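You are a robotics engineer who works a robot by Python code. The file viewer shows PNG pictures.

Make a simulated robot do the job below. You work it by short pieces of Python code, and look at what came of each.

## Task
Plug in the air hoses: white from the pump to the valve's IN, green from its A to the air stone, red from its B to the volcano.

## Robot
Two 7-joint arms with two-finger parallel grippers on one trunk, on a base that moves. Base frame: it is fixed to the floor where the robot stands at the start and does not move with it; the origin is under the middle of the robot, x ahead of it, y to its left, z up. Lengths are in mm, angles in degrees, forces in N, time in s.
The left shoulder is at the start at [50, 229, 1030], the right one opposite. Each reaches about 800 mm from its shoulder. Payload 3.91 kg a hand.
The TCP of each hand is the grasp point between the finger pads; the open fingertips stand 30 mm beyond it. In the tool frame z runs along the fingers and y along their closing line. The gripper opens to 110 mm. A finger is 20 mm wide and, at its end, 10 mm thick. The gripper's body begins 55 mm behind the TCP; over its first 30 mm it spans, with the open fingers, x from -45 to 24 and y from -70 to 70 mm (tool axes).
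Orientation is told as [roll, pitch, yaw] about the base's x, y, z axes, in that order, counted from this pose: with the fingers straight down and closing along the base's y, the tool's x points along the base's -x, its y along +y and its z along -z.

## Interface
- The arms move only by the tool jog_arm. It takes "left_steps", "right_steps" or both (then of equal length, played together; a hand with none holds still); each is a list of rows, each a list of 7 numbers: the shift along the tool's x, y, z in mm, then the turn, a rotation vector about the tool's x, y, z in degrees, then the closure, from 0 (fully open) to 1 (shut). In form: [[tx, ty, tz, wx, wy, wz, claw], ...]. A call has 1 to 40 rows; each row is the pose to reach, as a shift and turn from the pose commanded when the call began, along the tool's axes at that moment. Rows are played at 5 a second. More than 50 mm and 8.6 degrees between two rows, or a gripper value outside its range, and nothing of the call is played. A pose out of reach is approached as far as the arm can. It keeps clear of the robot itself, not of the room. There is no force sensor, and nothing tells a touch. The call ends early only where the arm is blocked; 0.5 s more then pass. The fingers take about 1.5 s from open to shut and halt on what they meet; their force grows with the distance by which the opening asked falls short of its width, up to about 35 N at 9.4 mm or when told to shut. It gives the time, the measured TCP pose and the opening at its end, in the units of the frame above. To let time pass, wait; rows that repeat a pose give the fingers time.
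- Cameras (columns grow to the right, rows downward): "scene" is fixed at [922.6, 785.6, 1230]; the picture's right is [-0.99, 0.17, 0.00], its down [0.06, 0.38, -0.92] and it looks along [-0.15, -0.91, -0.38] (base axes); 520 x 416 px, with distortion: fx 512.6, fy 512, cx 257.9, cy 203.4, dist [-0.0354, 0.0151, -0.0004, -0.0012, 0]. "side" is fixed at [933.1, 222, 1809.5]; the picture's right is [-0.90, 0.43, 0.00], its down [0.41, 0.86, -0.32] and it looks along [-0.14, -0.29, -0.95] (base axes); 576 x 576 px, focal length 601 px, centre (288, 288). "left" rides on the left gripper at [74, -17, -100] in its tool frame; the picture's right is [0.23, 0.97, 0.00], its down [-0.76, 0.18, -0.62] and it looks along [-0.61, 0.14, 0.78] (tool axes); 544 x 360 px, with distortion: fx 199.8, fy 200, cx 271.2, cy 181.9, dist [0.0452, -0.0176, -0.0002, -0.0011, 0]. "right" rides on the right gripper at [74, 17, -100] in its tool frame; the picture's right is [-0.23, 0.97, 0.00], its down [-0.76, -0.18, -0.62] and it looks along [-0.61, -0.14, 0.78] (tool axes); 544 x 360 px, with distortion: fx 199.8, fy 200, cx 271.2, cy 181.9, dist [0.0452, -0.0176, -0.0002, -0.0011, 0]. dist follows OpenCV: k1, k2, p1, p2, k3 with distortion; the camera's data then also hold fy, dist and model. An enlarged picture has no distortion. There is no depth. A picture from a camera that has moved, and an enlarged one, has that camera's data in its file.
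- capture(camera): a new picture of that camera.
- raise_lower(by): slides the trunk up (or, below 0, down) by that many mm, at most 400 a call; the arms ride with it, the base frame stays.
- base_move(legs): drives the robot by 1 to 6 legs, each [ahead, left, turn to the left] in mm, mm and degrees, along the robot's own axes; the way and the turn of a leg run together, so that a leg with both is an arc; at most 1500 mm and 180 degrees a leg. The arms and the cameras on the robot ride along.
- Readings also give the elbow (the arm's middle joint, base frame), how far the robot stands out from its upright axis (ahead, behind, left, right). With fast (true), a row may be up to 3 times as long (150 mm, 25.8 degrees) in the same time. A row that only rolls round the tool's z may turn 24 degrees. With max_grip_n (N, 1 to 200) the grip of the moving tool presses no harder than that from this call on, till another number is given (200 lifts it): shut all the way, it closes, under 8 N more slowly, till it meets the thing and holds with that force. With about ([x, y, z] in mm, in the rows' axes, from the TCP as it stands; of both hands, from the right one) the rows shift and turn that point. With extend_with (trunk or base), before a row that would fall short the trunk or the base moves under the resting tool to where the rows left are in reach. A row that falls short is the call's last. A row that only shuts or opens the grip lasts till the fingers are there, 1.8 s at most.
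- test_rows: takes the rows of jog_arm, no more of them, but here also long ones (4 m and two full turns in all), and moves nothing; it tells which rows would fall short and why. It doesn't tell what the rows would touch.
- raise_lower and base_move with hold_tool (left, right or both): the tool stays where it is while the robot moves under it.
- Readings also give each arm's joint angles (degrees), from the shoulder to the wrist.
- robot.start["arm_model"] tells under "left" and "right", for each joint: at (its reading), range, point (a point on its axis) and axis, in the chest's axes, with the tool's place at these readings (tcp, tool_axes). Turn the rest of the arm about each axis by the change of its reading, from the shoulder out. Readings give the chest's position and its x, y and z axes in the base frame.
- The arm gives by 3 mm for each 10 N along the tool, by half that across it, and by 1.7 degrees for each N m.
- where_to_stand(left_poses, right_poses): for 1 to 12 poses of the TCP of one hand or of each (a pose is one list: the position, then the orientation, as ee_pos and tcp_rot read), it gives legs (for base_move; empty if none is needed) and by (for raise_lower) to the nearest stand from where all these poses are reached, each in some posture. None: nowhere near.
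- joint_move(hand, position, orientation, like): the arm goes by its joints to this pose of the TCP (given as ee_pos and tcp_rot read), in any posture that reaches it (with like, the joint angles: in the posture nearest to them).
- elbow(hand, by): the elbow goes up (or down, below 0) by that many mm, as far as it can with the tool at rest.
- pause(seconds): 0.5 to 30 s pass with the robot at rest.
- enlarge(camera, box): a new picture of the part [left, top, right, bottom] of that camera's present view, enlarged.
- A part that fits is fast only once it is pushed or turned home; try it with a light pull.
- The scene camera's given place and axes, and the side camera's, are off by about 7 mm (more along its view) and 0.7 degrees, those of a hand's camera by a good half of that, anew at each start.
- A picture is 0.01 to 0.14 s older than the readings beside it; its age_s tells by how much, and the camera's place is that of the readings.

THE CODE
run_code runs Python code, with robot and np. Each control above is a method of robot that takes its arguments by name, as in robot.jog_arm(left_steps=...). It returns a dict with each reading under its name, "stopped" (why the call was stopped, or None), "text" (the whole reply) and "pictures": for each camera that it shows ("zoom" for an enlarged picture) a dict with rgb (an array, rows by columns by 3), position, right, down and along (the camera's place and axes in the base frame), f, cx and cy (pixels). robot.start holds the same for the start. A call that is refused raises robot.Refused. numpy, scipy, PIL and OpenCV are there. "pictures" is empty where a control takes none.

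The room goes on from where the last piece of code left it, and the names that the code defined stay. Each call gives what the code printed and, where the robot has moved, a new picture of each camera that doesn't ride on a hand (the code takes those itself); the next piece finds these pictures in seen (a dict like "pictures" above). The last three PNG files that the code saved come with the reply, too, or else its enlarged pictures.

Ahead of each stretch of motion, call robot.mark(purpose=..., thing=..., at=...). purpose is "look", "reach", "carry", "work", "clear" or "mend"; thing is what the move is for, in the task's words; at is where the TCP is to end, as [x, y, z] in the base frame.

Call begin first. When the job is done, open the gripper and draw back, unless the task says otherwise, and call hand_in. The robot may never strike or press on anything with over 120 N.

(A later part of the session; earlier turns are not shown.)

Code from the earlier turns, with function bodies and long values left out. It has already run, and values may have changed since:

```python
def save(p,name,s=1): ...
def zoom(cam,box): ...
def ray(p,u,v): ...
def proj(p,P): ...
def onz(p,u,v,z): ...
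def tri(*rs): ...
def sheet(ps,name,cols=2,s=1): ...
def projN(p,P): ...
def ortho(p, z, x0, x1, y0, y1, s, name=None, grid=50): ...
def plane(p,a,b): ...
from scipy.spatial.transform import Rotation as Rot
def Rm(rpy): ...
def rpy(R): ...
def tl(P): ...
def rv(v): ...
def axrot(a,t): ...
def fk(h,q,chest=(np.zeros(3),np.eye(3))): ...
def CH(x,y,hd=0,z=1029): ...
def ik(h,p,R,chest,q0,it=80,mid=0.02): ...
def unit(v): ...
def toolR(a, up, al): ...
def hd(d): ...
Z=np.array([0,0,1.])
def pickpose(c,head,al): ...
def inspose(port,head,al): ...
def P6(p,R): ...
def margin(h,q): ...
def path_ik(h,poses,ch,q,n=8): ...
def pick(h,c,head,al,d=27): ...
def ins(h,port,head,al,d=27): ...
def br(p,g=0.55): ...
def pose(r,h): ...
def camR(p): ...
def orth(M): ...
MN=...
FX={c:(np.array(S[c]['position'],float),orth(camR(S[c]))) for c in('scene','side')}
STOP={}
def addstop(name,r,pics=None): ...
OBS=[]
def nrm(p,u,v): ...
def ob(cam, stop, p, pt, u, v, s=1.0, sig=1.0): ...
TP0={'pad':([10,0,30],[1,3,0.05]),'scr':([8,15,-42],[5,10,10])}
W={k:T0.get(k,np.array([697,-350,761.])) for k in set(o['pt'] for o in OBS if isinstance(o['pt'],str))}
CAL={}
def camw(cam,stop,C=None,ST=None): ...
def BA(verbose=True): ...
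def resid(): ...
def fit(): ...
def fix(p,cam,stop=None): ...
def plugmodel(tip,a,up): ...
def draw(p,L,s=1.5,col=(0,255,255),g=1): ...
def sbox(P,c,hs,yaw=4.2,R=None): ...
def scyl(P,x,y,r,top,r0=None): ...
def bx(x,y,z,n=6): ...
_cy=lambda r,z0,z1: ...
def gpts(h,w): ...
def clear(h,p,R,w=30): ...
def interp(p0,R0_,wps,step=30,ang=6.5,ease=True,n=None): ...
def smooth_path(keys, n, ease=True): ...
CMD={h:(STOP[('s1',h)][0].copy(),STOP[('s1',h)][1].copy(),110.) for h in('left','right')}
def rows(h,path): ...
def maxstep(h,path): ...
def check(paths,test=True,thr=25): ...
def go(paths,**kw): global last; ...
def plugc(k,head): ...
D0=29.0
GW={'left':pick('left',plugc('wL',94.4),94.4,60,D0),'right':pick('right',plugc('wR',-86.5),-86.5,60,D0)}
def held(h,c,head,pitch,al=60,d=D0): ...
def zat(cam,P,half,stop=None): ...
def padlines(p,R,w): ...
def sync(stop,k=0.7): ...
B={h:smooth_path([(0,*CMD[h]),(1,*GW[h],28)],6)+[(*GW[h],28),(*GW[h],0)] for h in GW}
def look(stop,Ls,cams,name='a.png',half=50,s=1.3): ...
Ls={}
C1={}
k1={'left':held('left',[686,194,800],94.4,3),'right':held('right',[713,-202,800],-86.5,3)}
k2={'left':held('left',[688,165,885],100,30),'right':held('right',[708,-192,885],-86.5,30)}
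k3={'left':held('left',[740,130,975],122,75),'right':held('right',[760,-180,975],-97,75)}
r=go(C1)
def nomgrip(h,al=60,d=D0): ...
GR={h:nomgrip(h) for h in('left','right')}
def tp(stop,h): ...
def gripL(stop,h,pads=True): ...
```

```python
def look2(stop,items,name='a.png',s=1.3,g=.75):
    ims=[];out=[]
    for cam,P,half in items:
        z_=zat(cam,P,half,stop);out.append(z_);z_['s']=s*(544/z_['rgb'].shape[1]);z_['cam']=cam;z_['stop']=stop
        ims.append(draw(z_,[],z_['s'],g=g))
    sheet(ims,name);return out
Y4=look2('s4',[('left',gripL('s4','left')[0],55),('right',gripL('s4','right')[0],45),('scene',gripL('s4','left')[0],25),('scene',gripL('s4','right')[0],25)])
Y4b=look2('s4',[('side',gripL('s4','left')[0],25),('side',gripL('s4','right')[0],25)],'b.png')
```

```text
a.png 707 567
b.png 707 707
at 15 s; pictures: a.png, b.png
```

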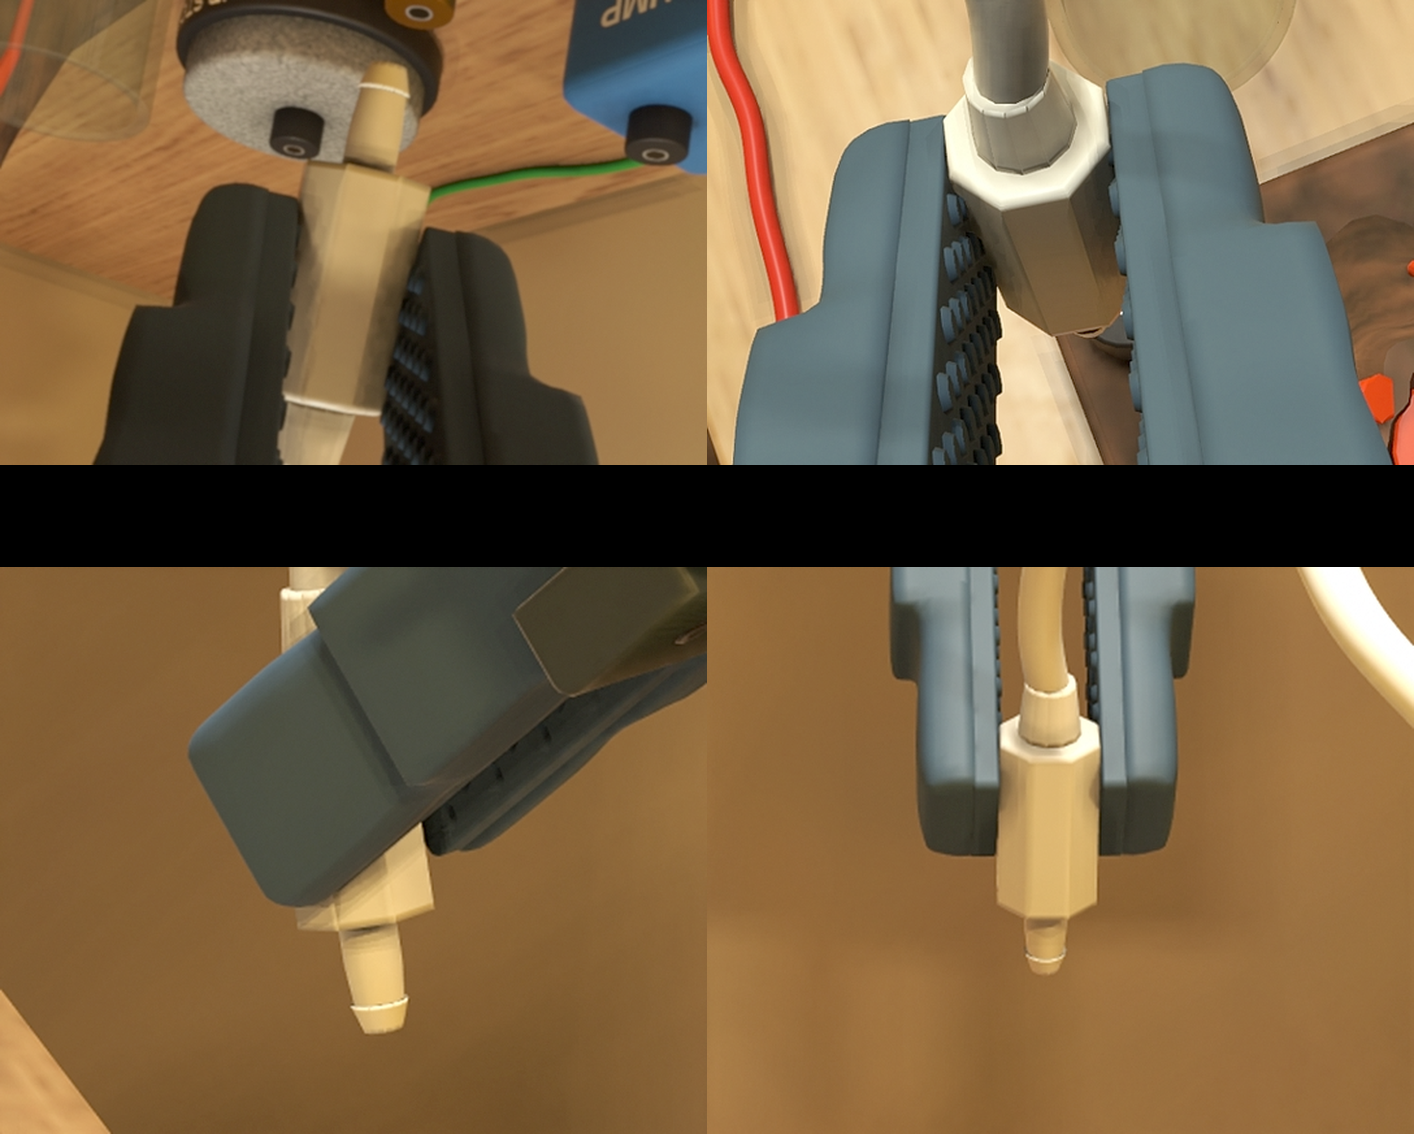

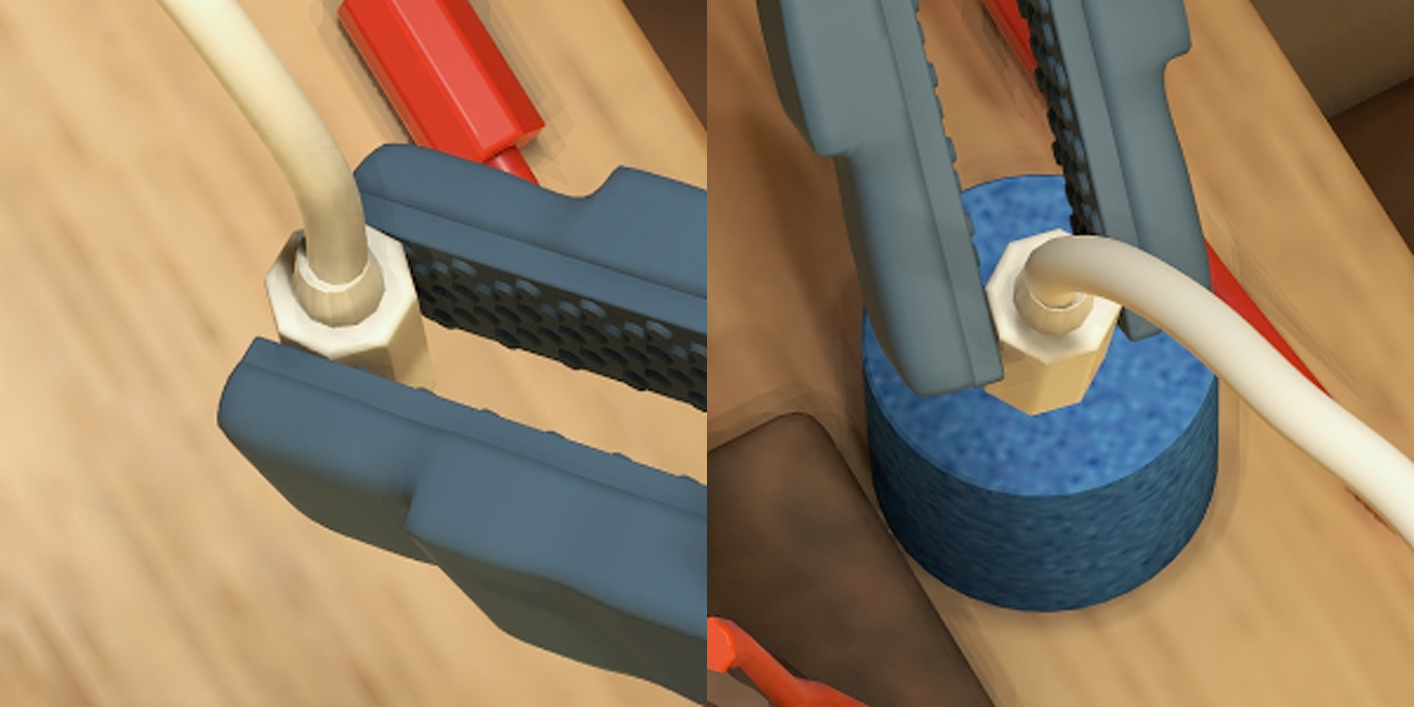

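```python
GP={}  # grip name -> (hand, tip, Rplug[a,up,side]) prior
def newgrip(n,h,al=60,d=D0):
    t,a,u=nomgrip(h,al,d);GP[n]=(h,t,np.column_stack([a,u,np.cross(a,u)]))
newgrip('wL','left');newgrip('wR','right')
def BA(verbose=True,show=None):
    wk=sorted(set(o['pt'] for o in OBS if isinstance(o['pt'],str)));tk=sorted(TP0);gk=sorted(GP)
    hand=lambda o: o['pt'][1] if o['pt'][0]=='T' else GP[o['pt'][1]][0]
    sk=sorted(set([(o['stop'],o['cam']) for o in OBS if o['cam'] in MN]+[(o['stop'],hand(o)) for o in OBS if not isinstance(o['pt'],str)]))
    ck=['scene','side','left','right'];W0={k:W[k].copy() for k in wk}
    def unp(x):
        n=4+len(sk)+len(gk);X=x[:6*n].reshape(n,6);Rs=Rot.from_rotvec(np.radians(X[:,3:])).as_matrix()
        C={};ST={};G={};TPp={};Wp={};j=0
        for c in ck: p,R=(FX if c in FX else MN)[c];C[c]=(p+X[j,:3],R@Rs[j]);j+=1
        for s in sk: p,R,w=STOP[s];ST[s]=(p+X[j,:3],R@Rs[j],w);j+=1
        for g in gk: h,t,R=GP[g];G[g]=(t+R@X[j,:3],R@Rs[j]);j+=1
        i=6*n
        for t in tk: TPp[t]=np.array(TP0[t][0])+x[i:i+3];i+=3
        for k in wk: Wp[k]=W0[k]+x[i:i+3];i+=3
        return C,ST,G,TPp,Wp
    sg=np.r_[[5,5,8,.5,.5,.5]*2,[3,3,4,.35,.35,.35]*2,[.4,.4,.4,.1,.1,.1]*len(sk),[3,3,.4,3,1,5]*len(gk),np.concatenate([TP0[t][1] for t in tk]),[100]*(3*len(wk))]
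    XY=np.array([o['xy'] for o in OBS]);SG=np.array([o['sig'] for o in OBS])[:,None]
    def ores(x):
        C,ST,G,TPp,Wp=unp(x);out=[];cc={}
        for o in OBS:
            key=(o['cam'],o['stop'])
            if key not in cc: cc[key]=camw(*key,C,ST)
            cp,cR=cc[key];pt=o['pt']
            if isinstance(pt,str): P=Wp[pt]
            elif pt[0]=='T':
                _,h,n,sx,sy=pt;p,R,w=ST[(o['stop'],h)];t=TPp[n];P=p+R@np.array([sx*t[0],sy*(t[1]+w/2),t[2]])
            else:
                p,R,w=ST[(o['stop'],GP[pt[1]][0])];t,Rg=G[pt[1]];P=p+R@(t+Rg@pt[2])
            out.append((P-cp)@cR)
        out=np.array(out);return (out[:,:2]/out[:,2:]-XY)/SG
    f=lambda x:np.r_[ores(x).ravel(),x/sg]
    x=np.zeros(len(sg))
    for it in range(3):
        f0=f(x);J=np.stack([(f(x+1e-4*e)-f0)/1e-4 for e in np.eye(len(x))],1);x=x-np.linalg.lstsq(J,f0,rcond=None)[0]
    C,ST,G,TPp,Wp=unp(x);e=ores(x);CAL.update(cam=C,stop=ST,tp=TPp,G=G);W.update(Wp)
    sd=np.sqrt(np.diag(np.linalg.inv(J.T@J)))
    print('cost',round(f(x)@f(x),1),'n',e.size)
    for j,g in enumerate(gk):
        i=6*(4+len(sk)+j)
        if show is None or g in show: print('grip',g,x[i:i+6],'sd',sd[i:i+6])
    n0=len(sg)-3*len(wk)
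    for i,k in enumerate(wk):
        if show is None or k in show: print(k,Wp[k],sd[n0+3*i:n0+3*i+3])
    for o,ee in zip(OBS,e):
        if np.abs(ee).max()>2.5: print('res',o['cam'],o['stop'],o['pt'],ee)
def og(z_,g,d,u,v,up=0,side=0,sig=2.):
    ob(z_['cam'],z_['stop'],z_,('G',g,np.array([-d,up,side],float)),u,v,z_['s'],sig/z_['s'])
def ow(z_,k,u,v,sig=1.5): ob(z_['cam'],z_['stop'],z_,k,u,v,z_['s'],sig/z_['s'])
def op(z_,h,sx,sy,u,v,sig=2.5): ob(z_['cam'],z_['stop'],z_,('T',h,'pad',sx,sy),u,v,z_['s'],sig/z_['s'])
og(Y4[0],'wL',0,387,66);og(Y4[0],'wL',12,367,175,sig=3)
ow(Y4[0],'stone',294,149);ow(Y4[0],'pump',656,155);ow(Y4[0],'v1',419,12.5)
og(Y4[2],'wL',0,382,1029-567,sig=3);og(Y4[2],'wL',12,366,914-567,sig=4)
og(Y4b[0],'wL',38,341,296,sig=3);og(Y4b[1],'wR',38,1052-707,297,sig=3)
og(Y4[1],'wR',38,1036.5-707,199,up=7,sig=3);og(Y4[1],'wR',12,1077-707,330.5,up=7);og(Y4[1],'wR',46,1012-707,80,sig=4)
og(Y4[3],'wR',0,1045.5-707,968-567,sig=3);og(Y4[3],'wR',46,1050-707,685-567,sig=3);og(Y4[3],'wR',12,1046-707,918-567,up=-7,sig=3)
og(Y4b[1],'wR',12,1056.5-707,408,up=-7,sig=3)
op(Y4[1],'right',1,-1,944-707,115);op(Y4[1],'right',1,1,1106-707,81)
BA()
def gripL(stop,g,pads=False):
    h=GP[g][0];p,R,w=tp(stop,h);t,Rg=CAL['G'].get(g,GP[g][1:]);a,u=Rg[:,0],Rg[:,1]
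    return p+R@(t-a*18),plugmodel(p+R@t,R@a,R@u)+(padlines(p,R,w) if pads else [])
def over(zs,gs,name='a.png',extra=[]):
    sheet([draw(fix(z_,z_['cam'],z_['stop']),sum([gripL(z_['stop'],g)[1] for g in gs],[])+extra,z_['s'],g=.75) for z_ in zs],name)
over(Y4,['wL','wR'])
```

```text
cost 45.2 n 158
grip wL [ 0.3 -0.1 -0.1  0.1  1.  -1.2] sd [0.2 0.7 0.2 3.  0.7 1. ]
grip wR [ 0.5  0.7  0.   2.5 -0.6  0.4] sd [0.5 0.4 0.2 1.5 0.3 0.5]
gtipL [1076.9   66.4  766.3] [0.9 1.  1.4]
pump [984.7 -25.8 828. ] [0.6 0.6 0.7]
rtipL [663.1 106.9 765.1] [0.5 0.5 0.9]
rtipR [ 697.3 -346.3  765.9] [0.7 1.2 2. ]
stone [ 946.5 -183.7  807.8] [0.5 0.5 0.7]
v1 [893.2 -52.4 811.5] [0.5 0.5 0.6]
v2 [889.6  -7.4 811.9] [0.5 0.5 0.6]
v3 [885.9  37.5 811.8] [0.5 0.5 0.6]
volc [ 760.1 -152.8  793.3] [0.4 0.4 0.5]
wtipL [682.9 225.9 766. ] [0.5 0.5 0.6]
wtipR [ 717.3 -227.2  766.5] [0.6 0.6 1.2]
a.png 707 567
at 15 s; pictures: a.png
```

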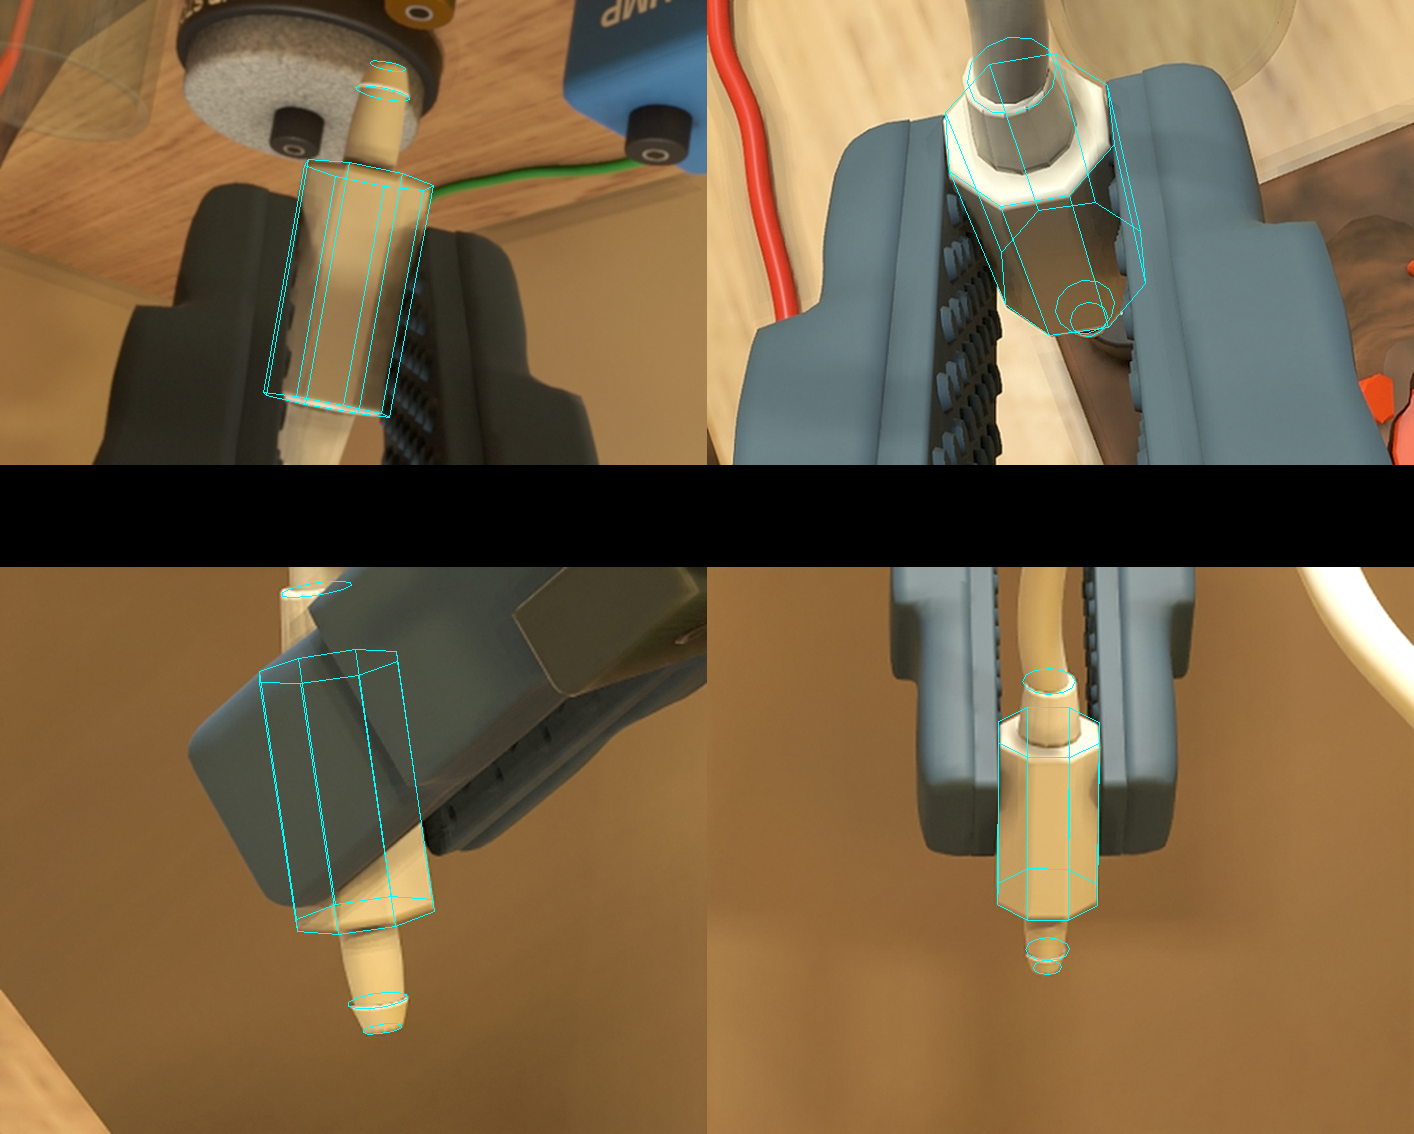

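```python
def tipat(g,P,head):
    t,Rg=CAL['G'].get(g,GP[g][1:]);a=-Z;u=-hd(head);Rw=np.column_stack([a,u,np.cross(a,u)])
    R=Rw@Rg.T
    # keep the tool's own heading at 'head'
    zz=R[:,2];R=axrot(Z,np.radians(head)-np.arctan2(zz[1],zz[0]))@R
    return np.array(P,float)-R@t,R
sync('s4')
HL,HR=-20,55
C2={'left':smooth_path([(0,*CMD['left']),(0.4,*tipat('wL',[825,95,945],-35),0),(0.78,*tipat('wL',W['v3']+[-3,4,45],HL),0),(1,*tipat('wL',W['v3']+Z*6,HL),0)],20),
    'right':smooth_path([(0,*CMD['right']),(0.4,*tipat('wR',[890,-145,950],66),0),(0.78,*tipat('wR',W['pump']+[-4,-8,45],HR),0),(1,*tipat('wR',W['pump']+Z*6,HR),0)],20)}
check(C2,thr=40)
```

```text
sync left [-1.2 -0.8 -0.1]
sync right [-0.6  0.7  0.6]
left 20 step [25.1  3.7] {'f:valve': (22.7, 19), 'b:easel': (39.2, 19)}
right 20 step [35.   3.2] {'f:pump': (22.9, 19)}
hands gap 84 19
every row is in reach
at 15 s; pictures: scene, side
```

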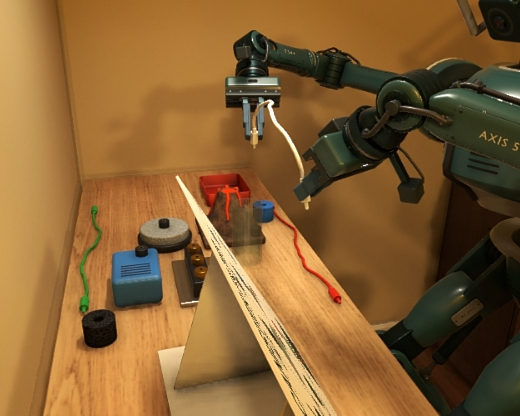

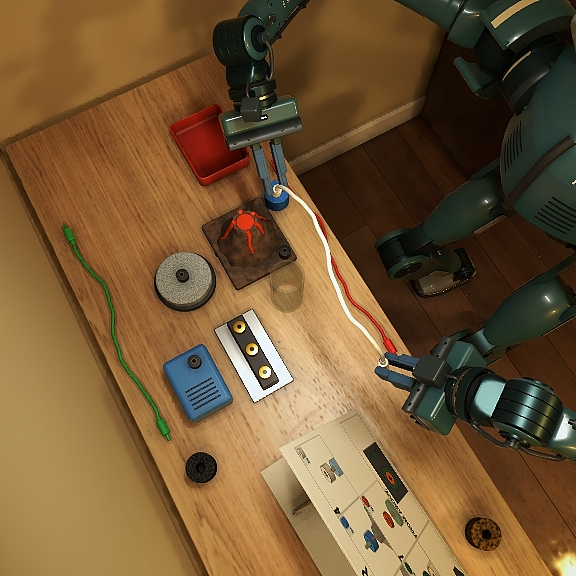

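```python
robot.mark(purpose='carry',thing='white hose',at=[float(x) for x in C2['right'][-1][0]])
r=go(C2); addstop('s5',r)
Y5=look2('s5',[('left',W['v3']+Z*10,45),('right',W['pump']+Z*10,45),('scene',W['v3']+Z*10,25),('scene',W['pump']+Z*10,25)])
Y5b=look2('s5',[('side',W['v3']+Z*20,25),('side',W['pump']+Z*20,25)],'b.png')
```

```text
t 18.8 stopped None chest [270.2, -20.2, 1030.1]
left [863.2  45.1 857.7] err [ 0.3 -0.4 -0.4] [-0.3 -0.  -0.3] w 12.6 q [ 86.  35. -99. 103.  27. -50.  75.] el [ 586.  368. 1008.]
right [969.4 -44.9 872.2] err [-0.9  1.  -1.7] [ 0.   0.3 -0.2] w 12.6 q [ 83.  19. -88.  54. -60.  32. -42.] el [ 619. -330.  994.]
a.png 707 567
b.png 707 707
at 19 s; pictures: scene, side, a.png, b.png
```

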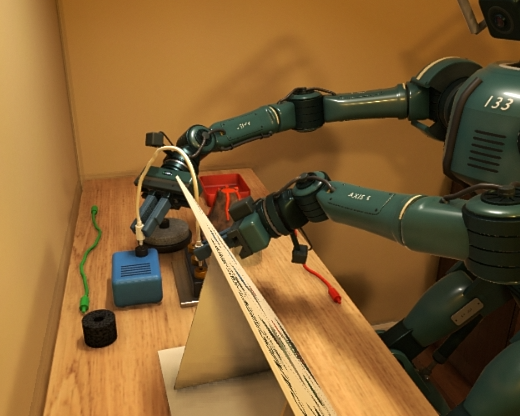

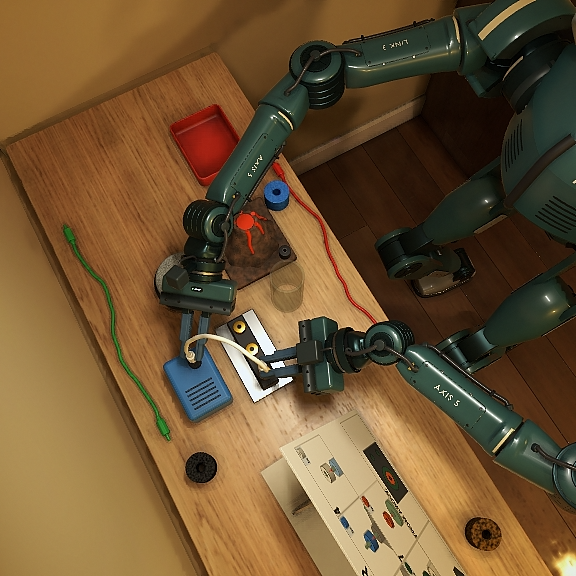

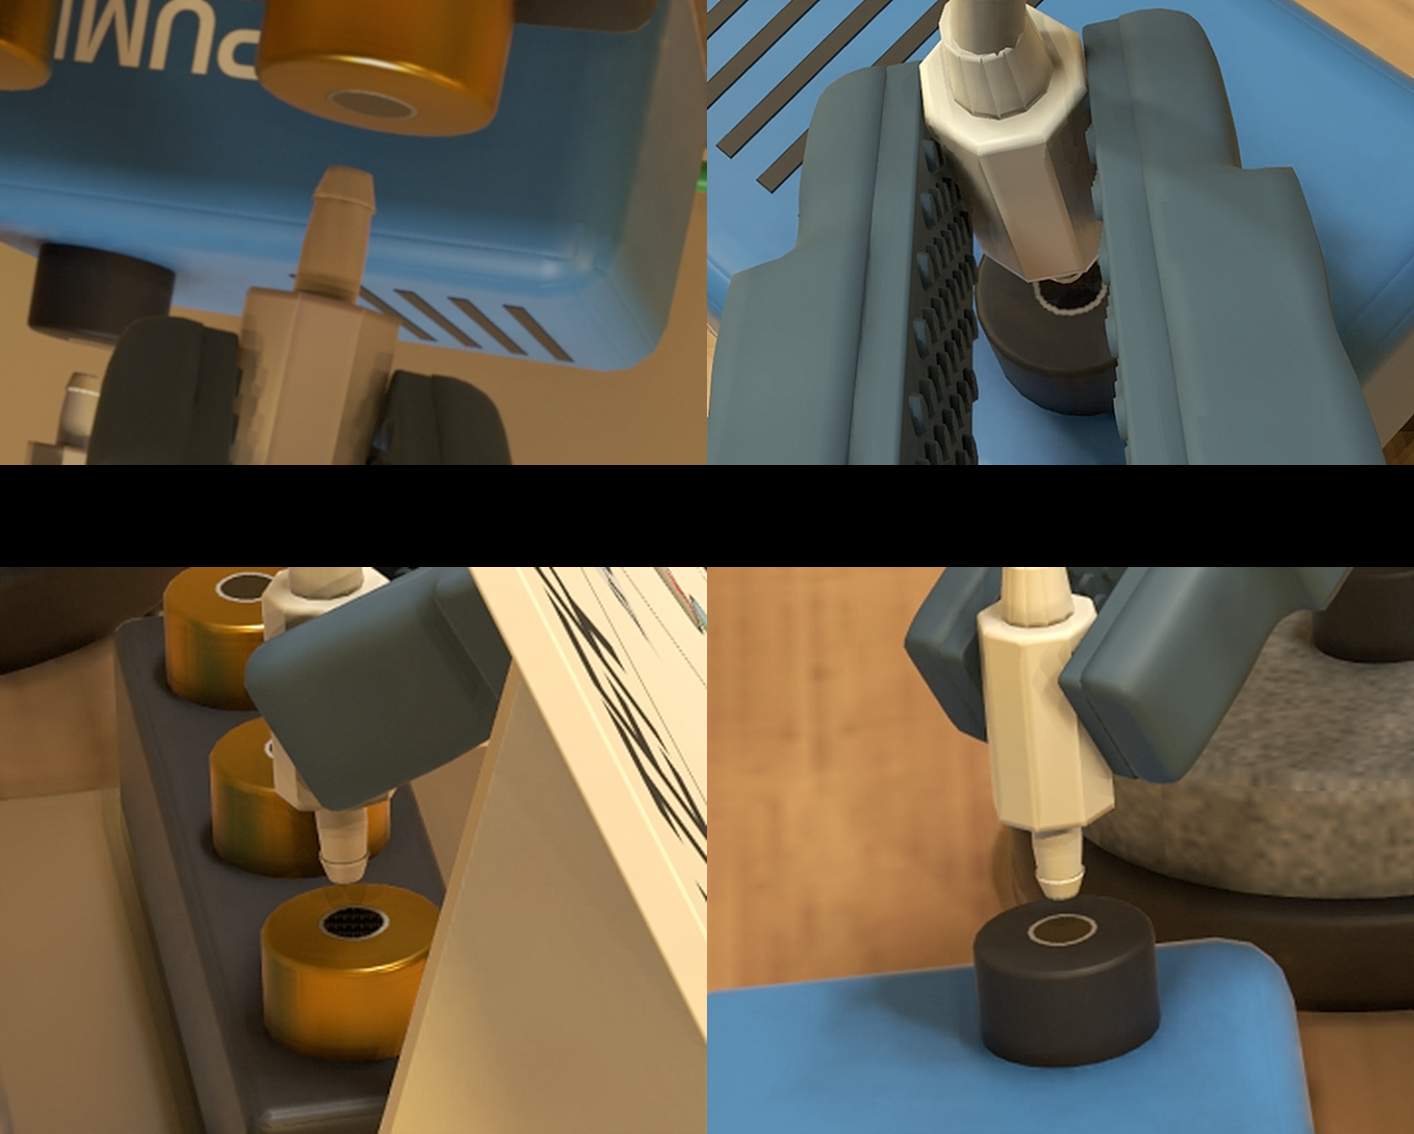

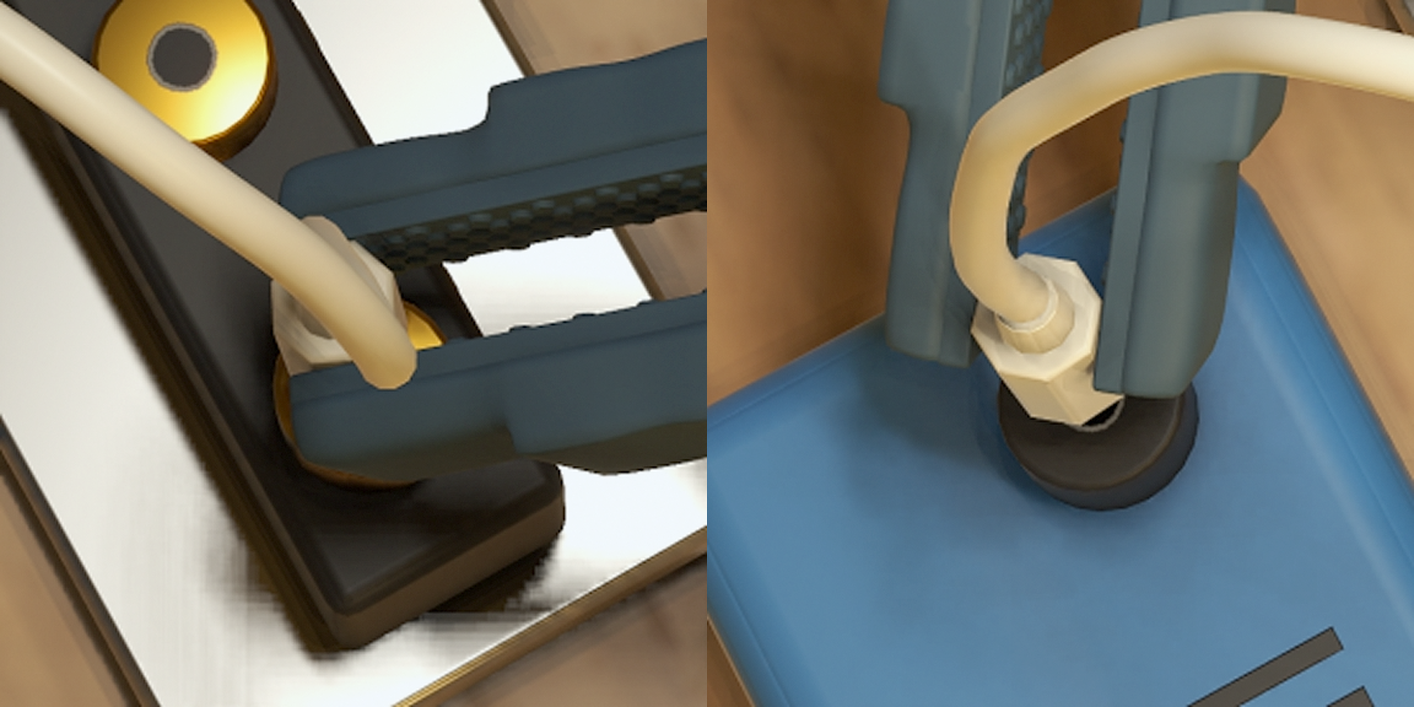

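```python
ow(Y5[0],'v3',372.5,104);og(Y5[0],'wL',0,349,172);og(Y5[0],'wL',12,322,304,sig=3)
ow(Y5[2],'v3',355.5,923-567);og(Y5[2],'wL',0,345,876-567);
ow(Y5[3],'pump',1062.5-707,929.5-567);og(Y5[3],'wR',0,1061-707,892-567);og(Y5[3],'wR',38,1036-707,617-567,sig=3)
ow(Y5[1],'pump',1070-707,286,sig=3);og(Y5[1],'wR',38,1012-707,147.5,up=7,sig=3);og(Y5[1],'wR',12,1053-707,276,up=7)
og(Y5b[1],'wR',38,1037-707,317,sig=3);ow(Y5b[1],'pump',1089-707,398,sig=3);ow(Y5b[0],'v2',182,57)
og(Y5b[0],'wL',38,333,292,sig=5)
BA(show=['wL','wR','v3','pump'])
def tipw(stop,g):
    p,R,w=tp(stop,GP[g][0]);t,Rg=CAL['G'][g];return p+R@t,R@Rg[:,0]
for g,k in(('wL','v3'),('wR','pump')):
    t,a=tipw('s5',g);print(g,t-W[k],np.degrees(a[:2]), 'tool vs cmd',tp('s5',GP[g][0])[0]-CMD[GP[g][0]][0])
def portL(k,r=4.1):
    an=np.arange(16)*np.pi/8;C=[W[k]+r*np.array([np.cos(t),np.sin(t),0]) for t in an];return [(C[i],C[(i+1)%16]) for i in range(16)]+[(W[k],W[k]+Z*6)]
over(Y5,['wL','wR'],extra=portL('v3')+portL('pump'))
```

```text
cost 65.7 n 188
grip wL [ 0.4 -0.1 -0.1  0.   0.2 -0.4] sd [0.2 0.5 0.2 3.  0.5 0.7]
grip wR [ 0.6  0.5  0.1  2.1 -0.6  0.2] sd [0.4 0.3 0.2 1.3 0.3 0.4]
pump [984.  -25.8 827.2] [0.3 0.4 0.4]
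v3 [885.1  37.2 811.1] [0.3 0.3 0.3]
wL [ 0.8 -1.2  5.9] [-0.4  0.8] tool vs cmd [-0.  -1.2 -0.8]
wR [-0.2  0.1  4.9] [-0.2  0.2] tool vs cmd [-0.7 -0.1 -1.7]
a.png 707 567
at 19 s; pictures: a.png
```

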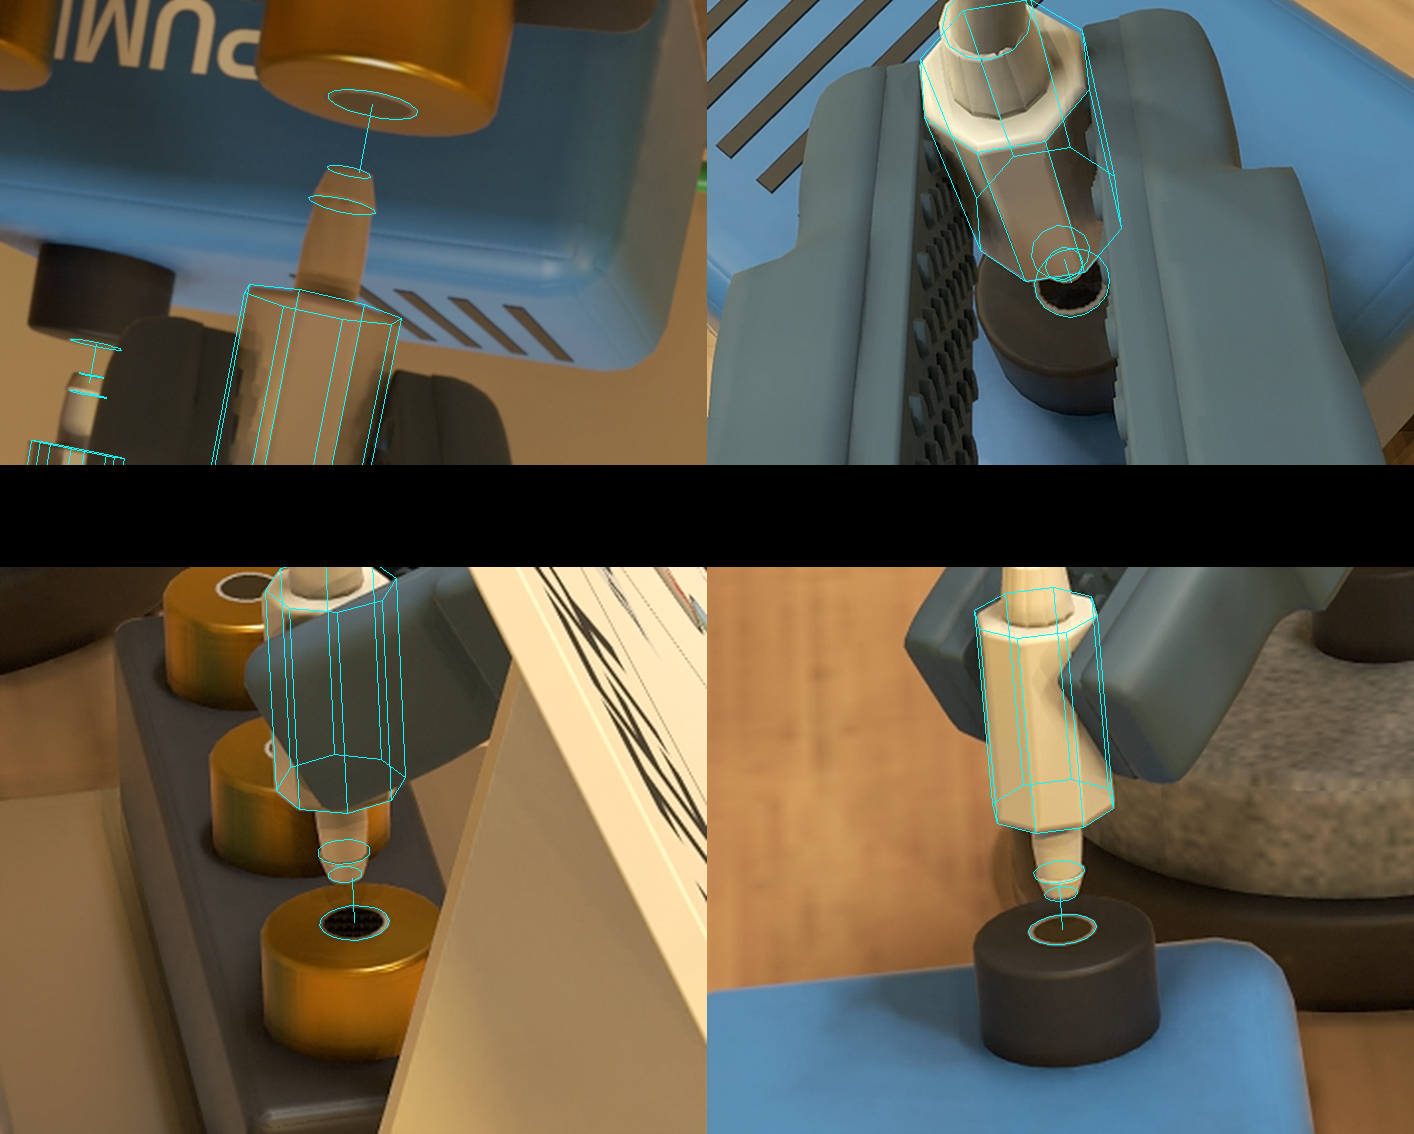

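```python
def presspath(h,off,depth,n=10):
    p,R,w=CMD[h];lat=np.array([-off[0],-off[1],0]);H=off[2]
    zs=np.r_[H-1.5,H-3.5,np.linspace(0.5,-depth,n-2)]
    return [(p+lat+Z*(z-H),R,0) for z in zs]
OFF={g:tipw('s5',g)[0]-W[k] for g,k in(('wL','v3'),('wR','pump'))}
P1={'left':presspath('left',OFF['wL'],15),'right':presspath('right',OFF['wR'],15)}
for h in P1: P1[h].append(P1[h][-1])
robot.mark(purpose='work',thing='white hose plugs into pump and IN',at=[float(x) for x in P1['right'][-1][0]])
r=go(P1); addstop('s6',r)
Y6=look2('s6',[('left',W['v3']+Z*10,45),('right',W['pump']+Z*10,45),('scene',W['v3']+Z*10,25),('scene',W['pump']+Z*10,25)])
for g,k in(('wL','v3'),('wR','pump')): print(g,tipw('s6',g)[0]-W[k])
```

```text
t 21.6 stopped None chest [270.0, -19.9, 1029.3]
left [861.8  47.2 840.3] err [-0.3  0.5  3.1] [-0.4 -0.6 -0. ] w 12.6 q [ 83.  35. -99. 102.  23. -49.  76.] el [583. 371. 995.]
right [970.1 -44.6 854.8] err [-0.4  1.4  0.9] [ 0.3  0.3 -0.1] w 12.6 q [ 80.  19. -87.  52. -59.  31. -45.] el [ 618. -334.  982.]
a.png 707 567
wL [  0.5   1.5 -11.4]
wR [ -0.4   0.7 -11.5]
at 22 s; pictures: scene, side, a.png
```

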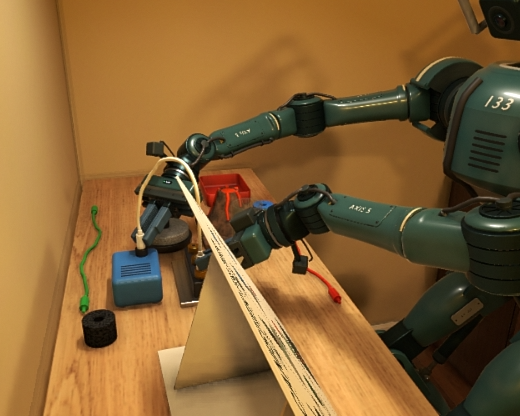

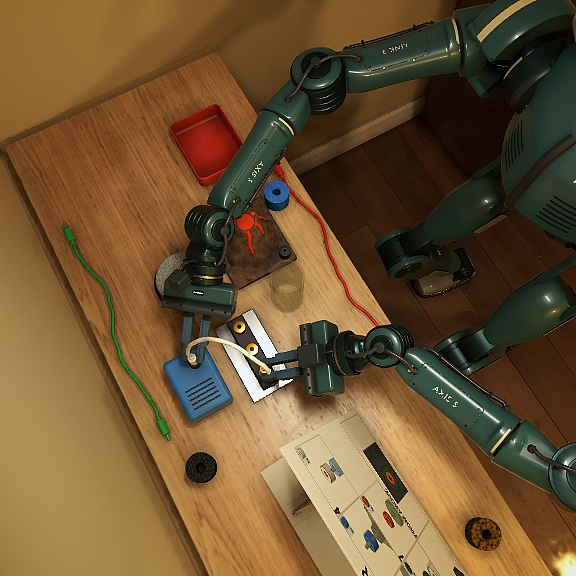

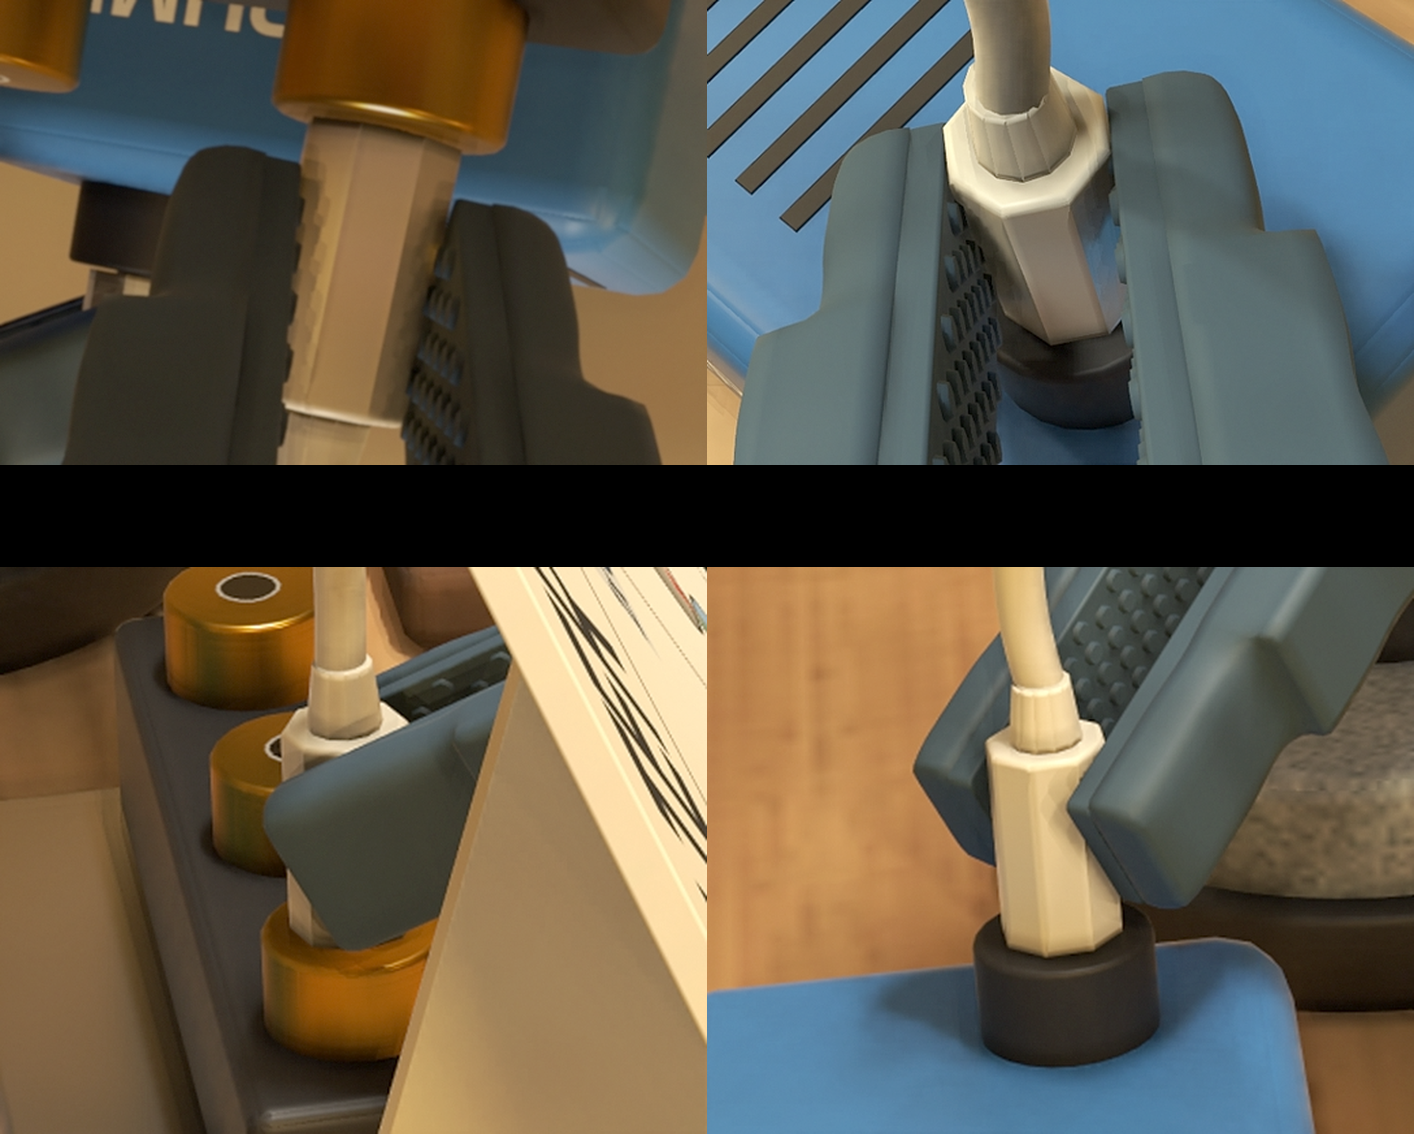

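```python
Y6c=look2('s6',[('left',W['v3'],22),('left',W['pump'],16),('scene',W['v3']+Z*3,14),('scene',W['pump']+Z*3,14)],g=.6)
def seated(g,k,stop,gap=0):
    p,R,w=tp(stop,GP[g][0]);u=R@CAL['G'][g][1][:,1];return plugmodel(W[k]+Z*(gap-12),-Z,u)
Ls=seated('wL','v3','s6')+seated('wR','pump','s6')
sheet([draw(fix(z_,z_['cam'],'s6'),Ls,z_['s'],g=.6) for z_ in Y6c],'b.png')
```

```text
a.png 707 567
b.png 707 567
at 22 s; pictures: a.png, b.png
```

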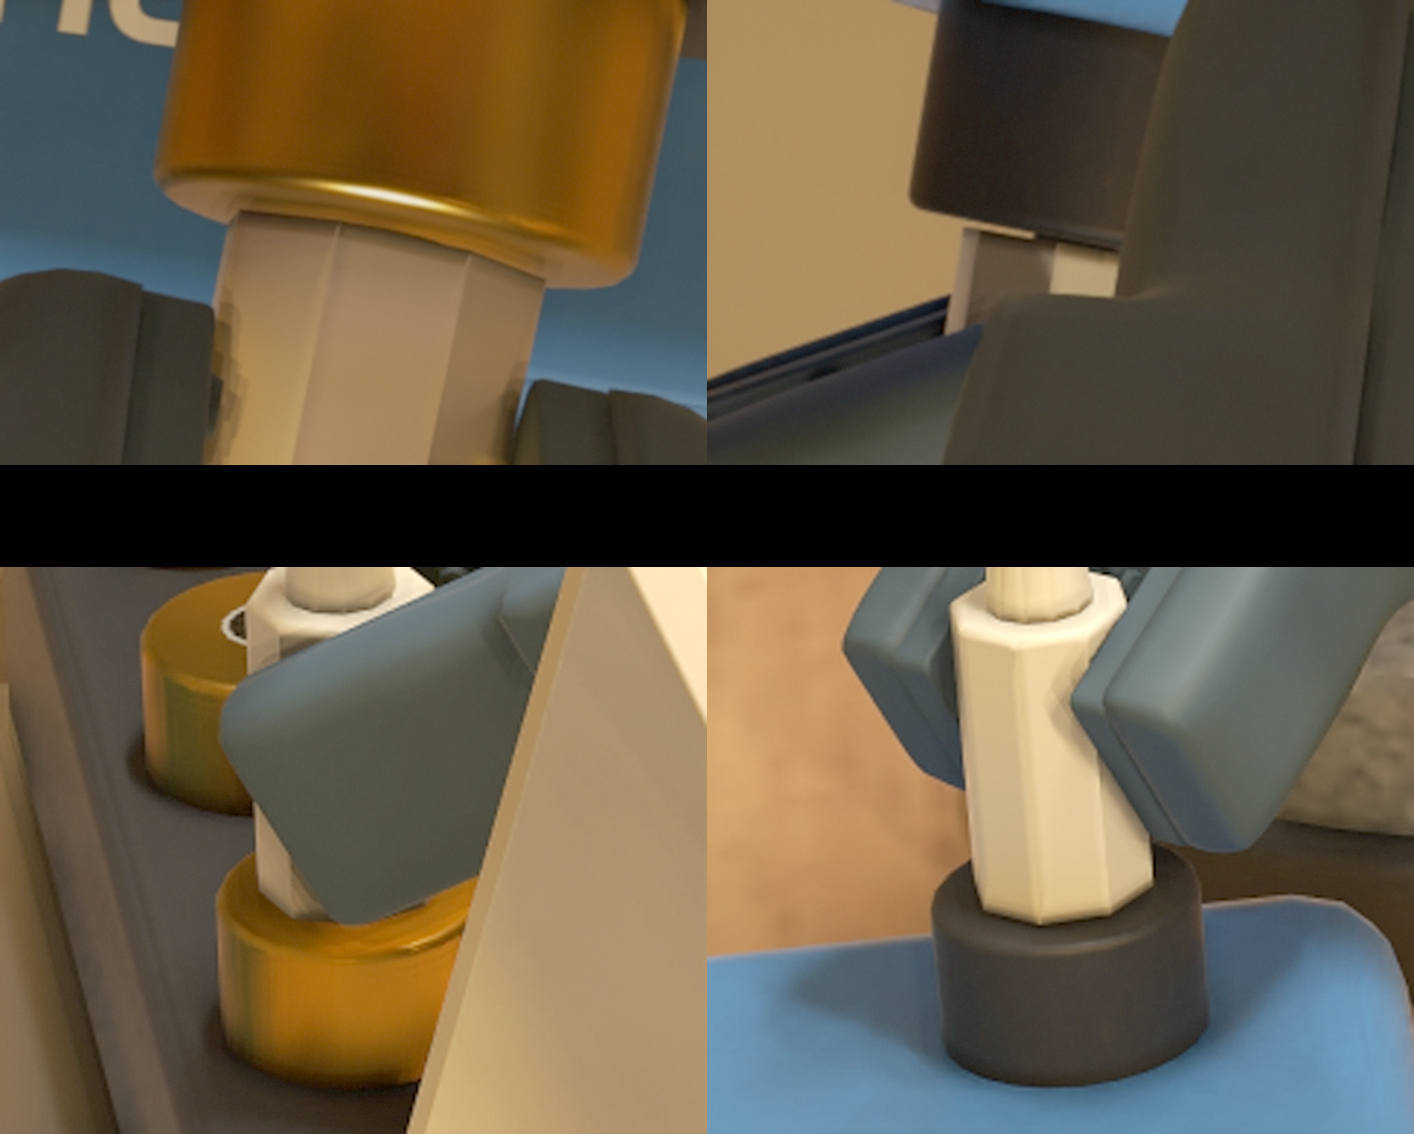

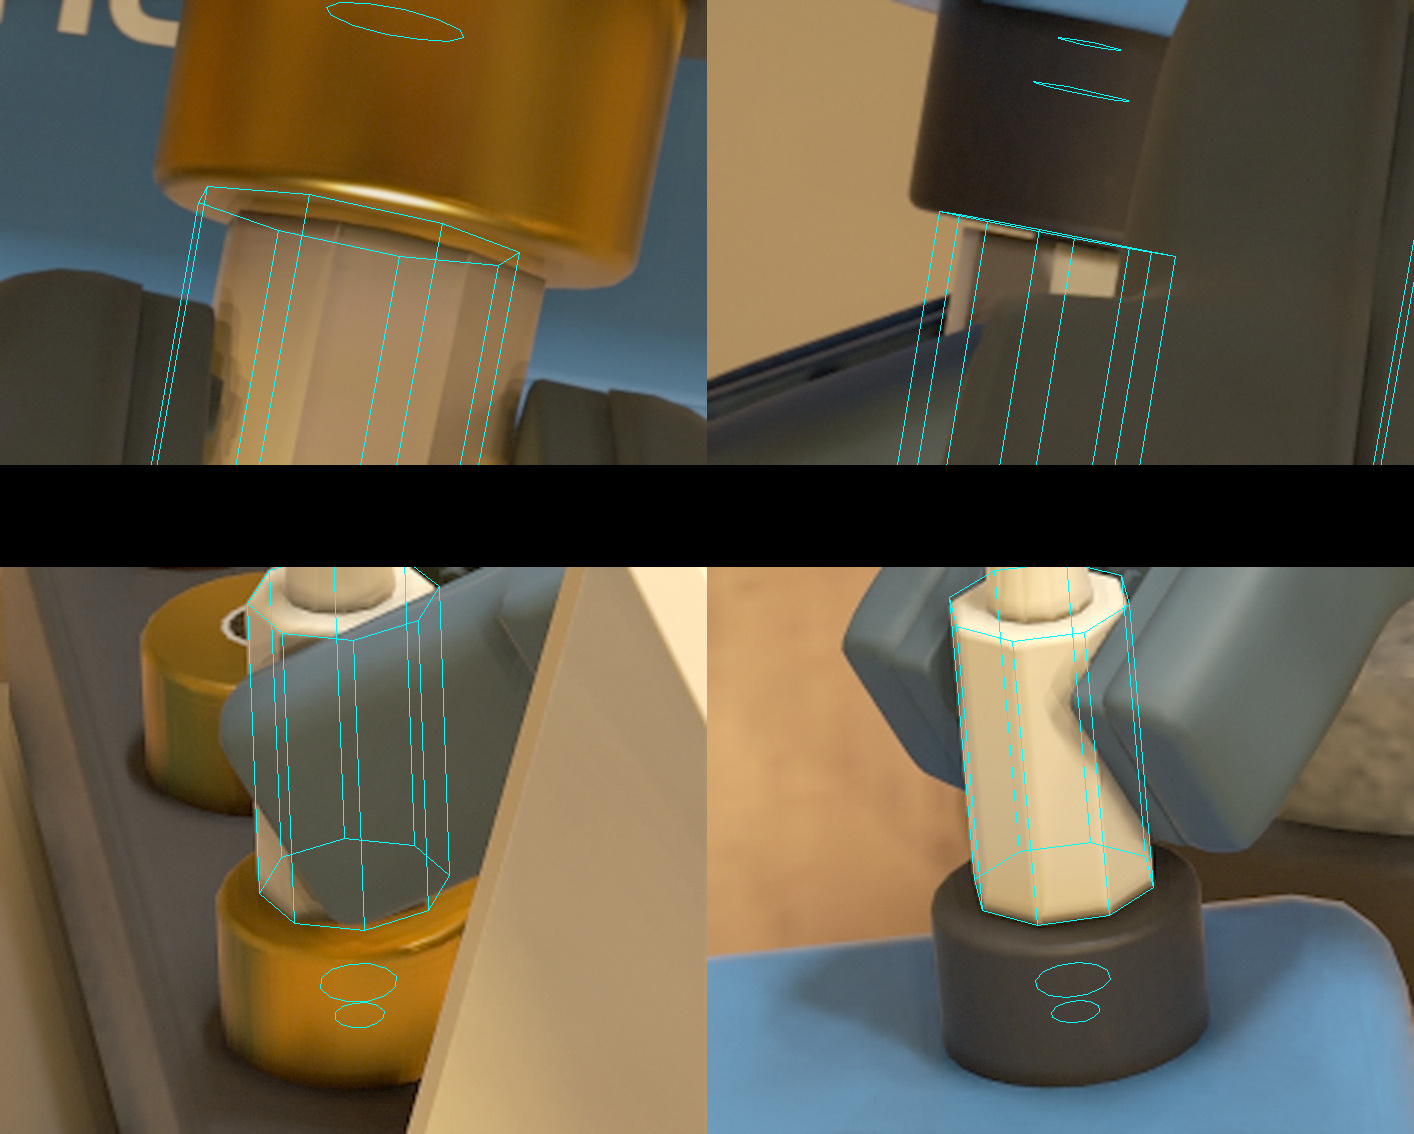

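```python
def zpath(h,dz): p,R,w=CMD[h];return [(p+Z*d,R,w) for d in dz]
r=go({h:zpath(h,[-1,-2,-2]) for h in('left','right')}); addstop('s7',r)
Y7=look2('s7',[('left',W['v3'],22),('left',W['pump'],16),('scene',W['v3']+Z*3,14),('scene',W['pump']+Z*3,14)],g=.6)
for g,k in(('wL','v3'),('wR','pump')): print(g,tipw('s7',g)[0]-W[k])
robot.mark(purpose='work',thing='light pull on the white hose plugs',at=[float(x) for x in CMD['right'][0]+Z*7.5])
r=go({h:zpath(h,[2.5,5,6.5,7.5,7.5]) for h in('left','right')}); addstop('s8',r)
Y8=look2('s8',[('left',W['v3'],22),('left',W['pump'],16),('scene',W['v3']+Z*3,14),('scene',W['pump']+Z*3,14)],'b.png',g=.6)
for g,k in(('wL','v3'),('wR','pump')): print(g,tipw('s8',g)[0]-W[k])
```

```text
t 22.2 stopped None chest [269.6, -19.9, 1029.5]
left [861.6  47.2 839.8] err [-0.5  0.5  4.6] [-0.4 -0.6 -0.1] w 12.6 q [ 83.  35. -98. 102.  23. -49.  76.] el [585. 368. 994.]
right [970.1 -44.6 854.3] err [-0.4  1.4  2.4] [ 0.4  0.1 -0.3] w 12.6 q [ 80.  18. -87.  52. -59.  31. -46.] el [ 617. -326.  981.]
a.png 707 567
wL [  0.3   0.5 -11.7]
wR [  0.7   1.3 -12.7]
t 23.3 stopped None chest [270.2, -19.0, 1031.0]
left [862.1  47.1 840.2] err [-0.   0.4 -2.5] [-0.3  0.1 -0.1] w 12.6 q [ 84.  35. -98. 102.  24. -49.  75.] el [ 583.  369. 1000.]
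right [971.3 -45.  855.5] err [ 0.8  1.  -3.9] [-0.1  0.8 -0.1] w 12.6 q [ 81.  18. -88.  52. -59.  32. -44.] el [ 618. -327.  988.]
b.png 707 567
wL [  0.3   1.8 -12.1]
wR [  1.2   0.2 -11.7]
at 23 s; pictures: scene, side, a.png, b.png
```

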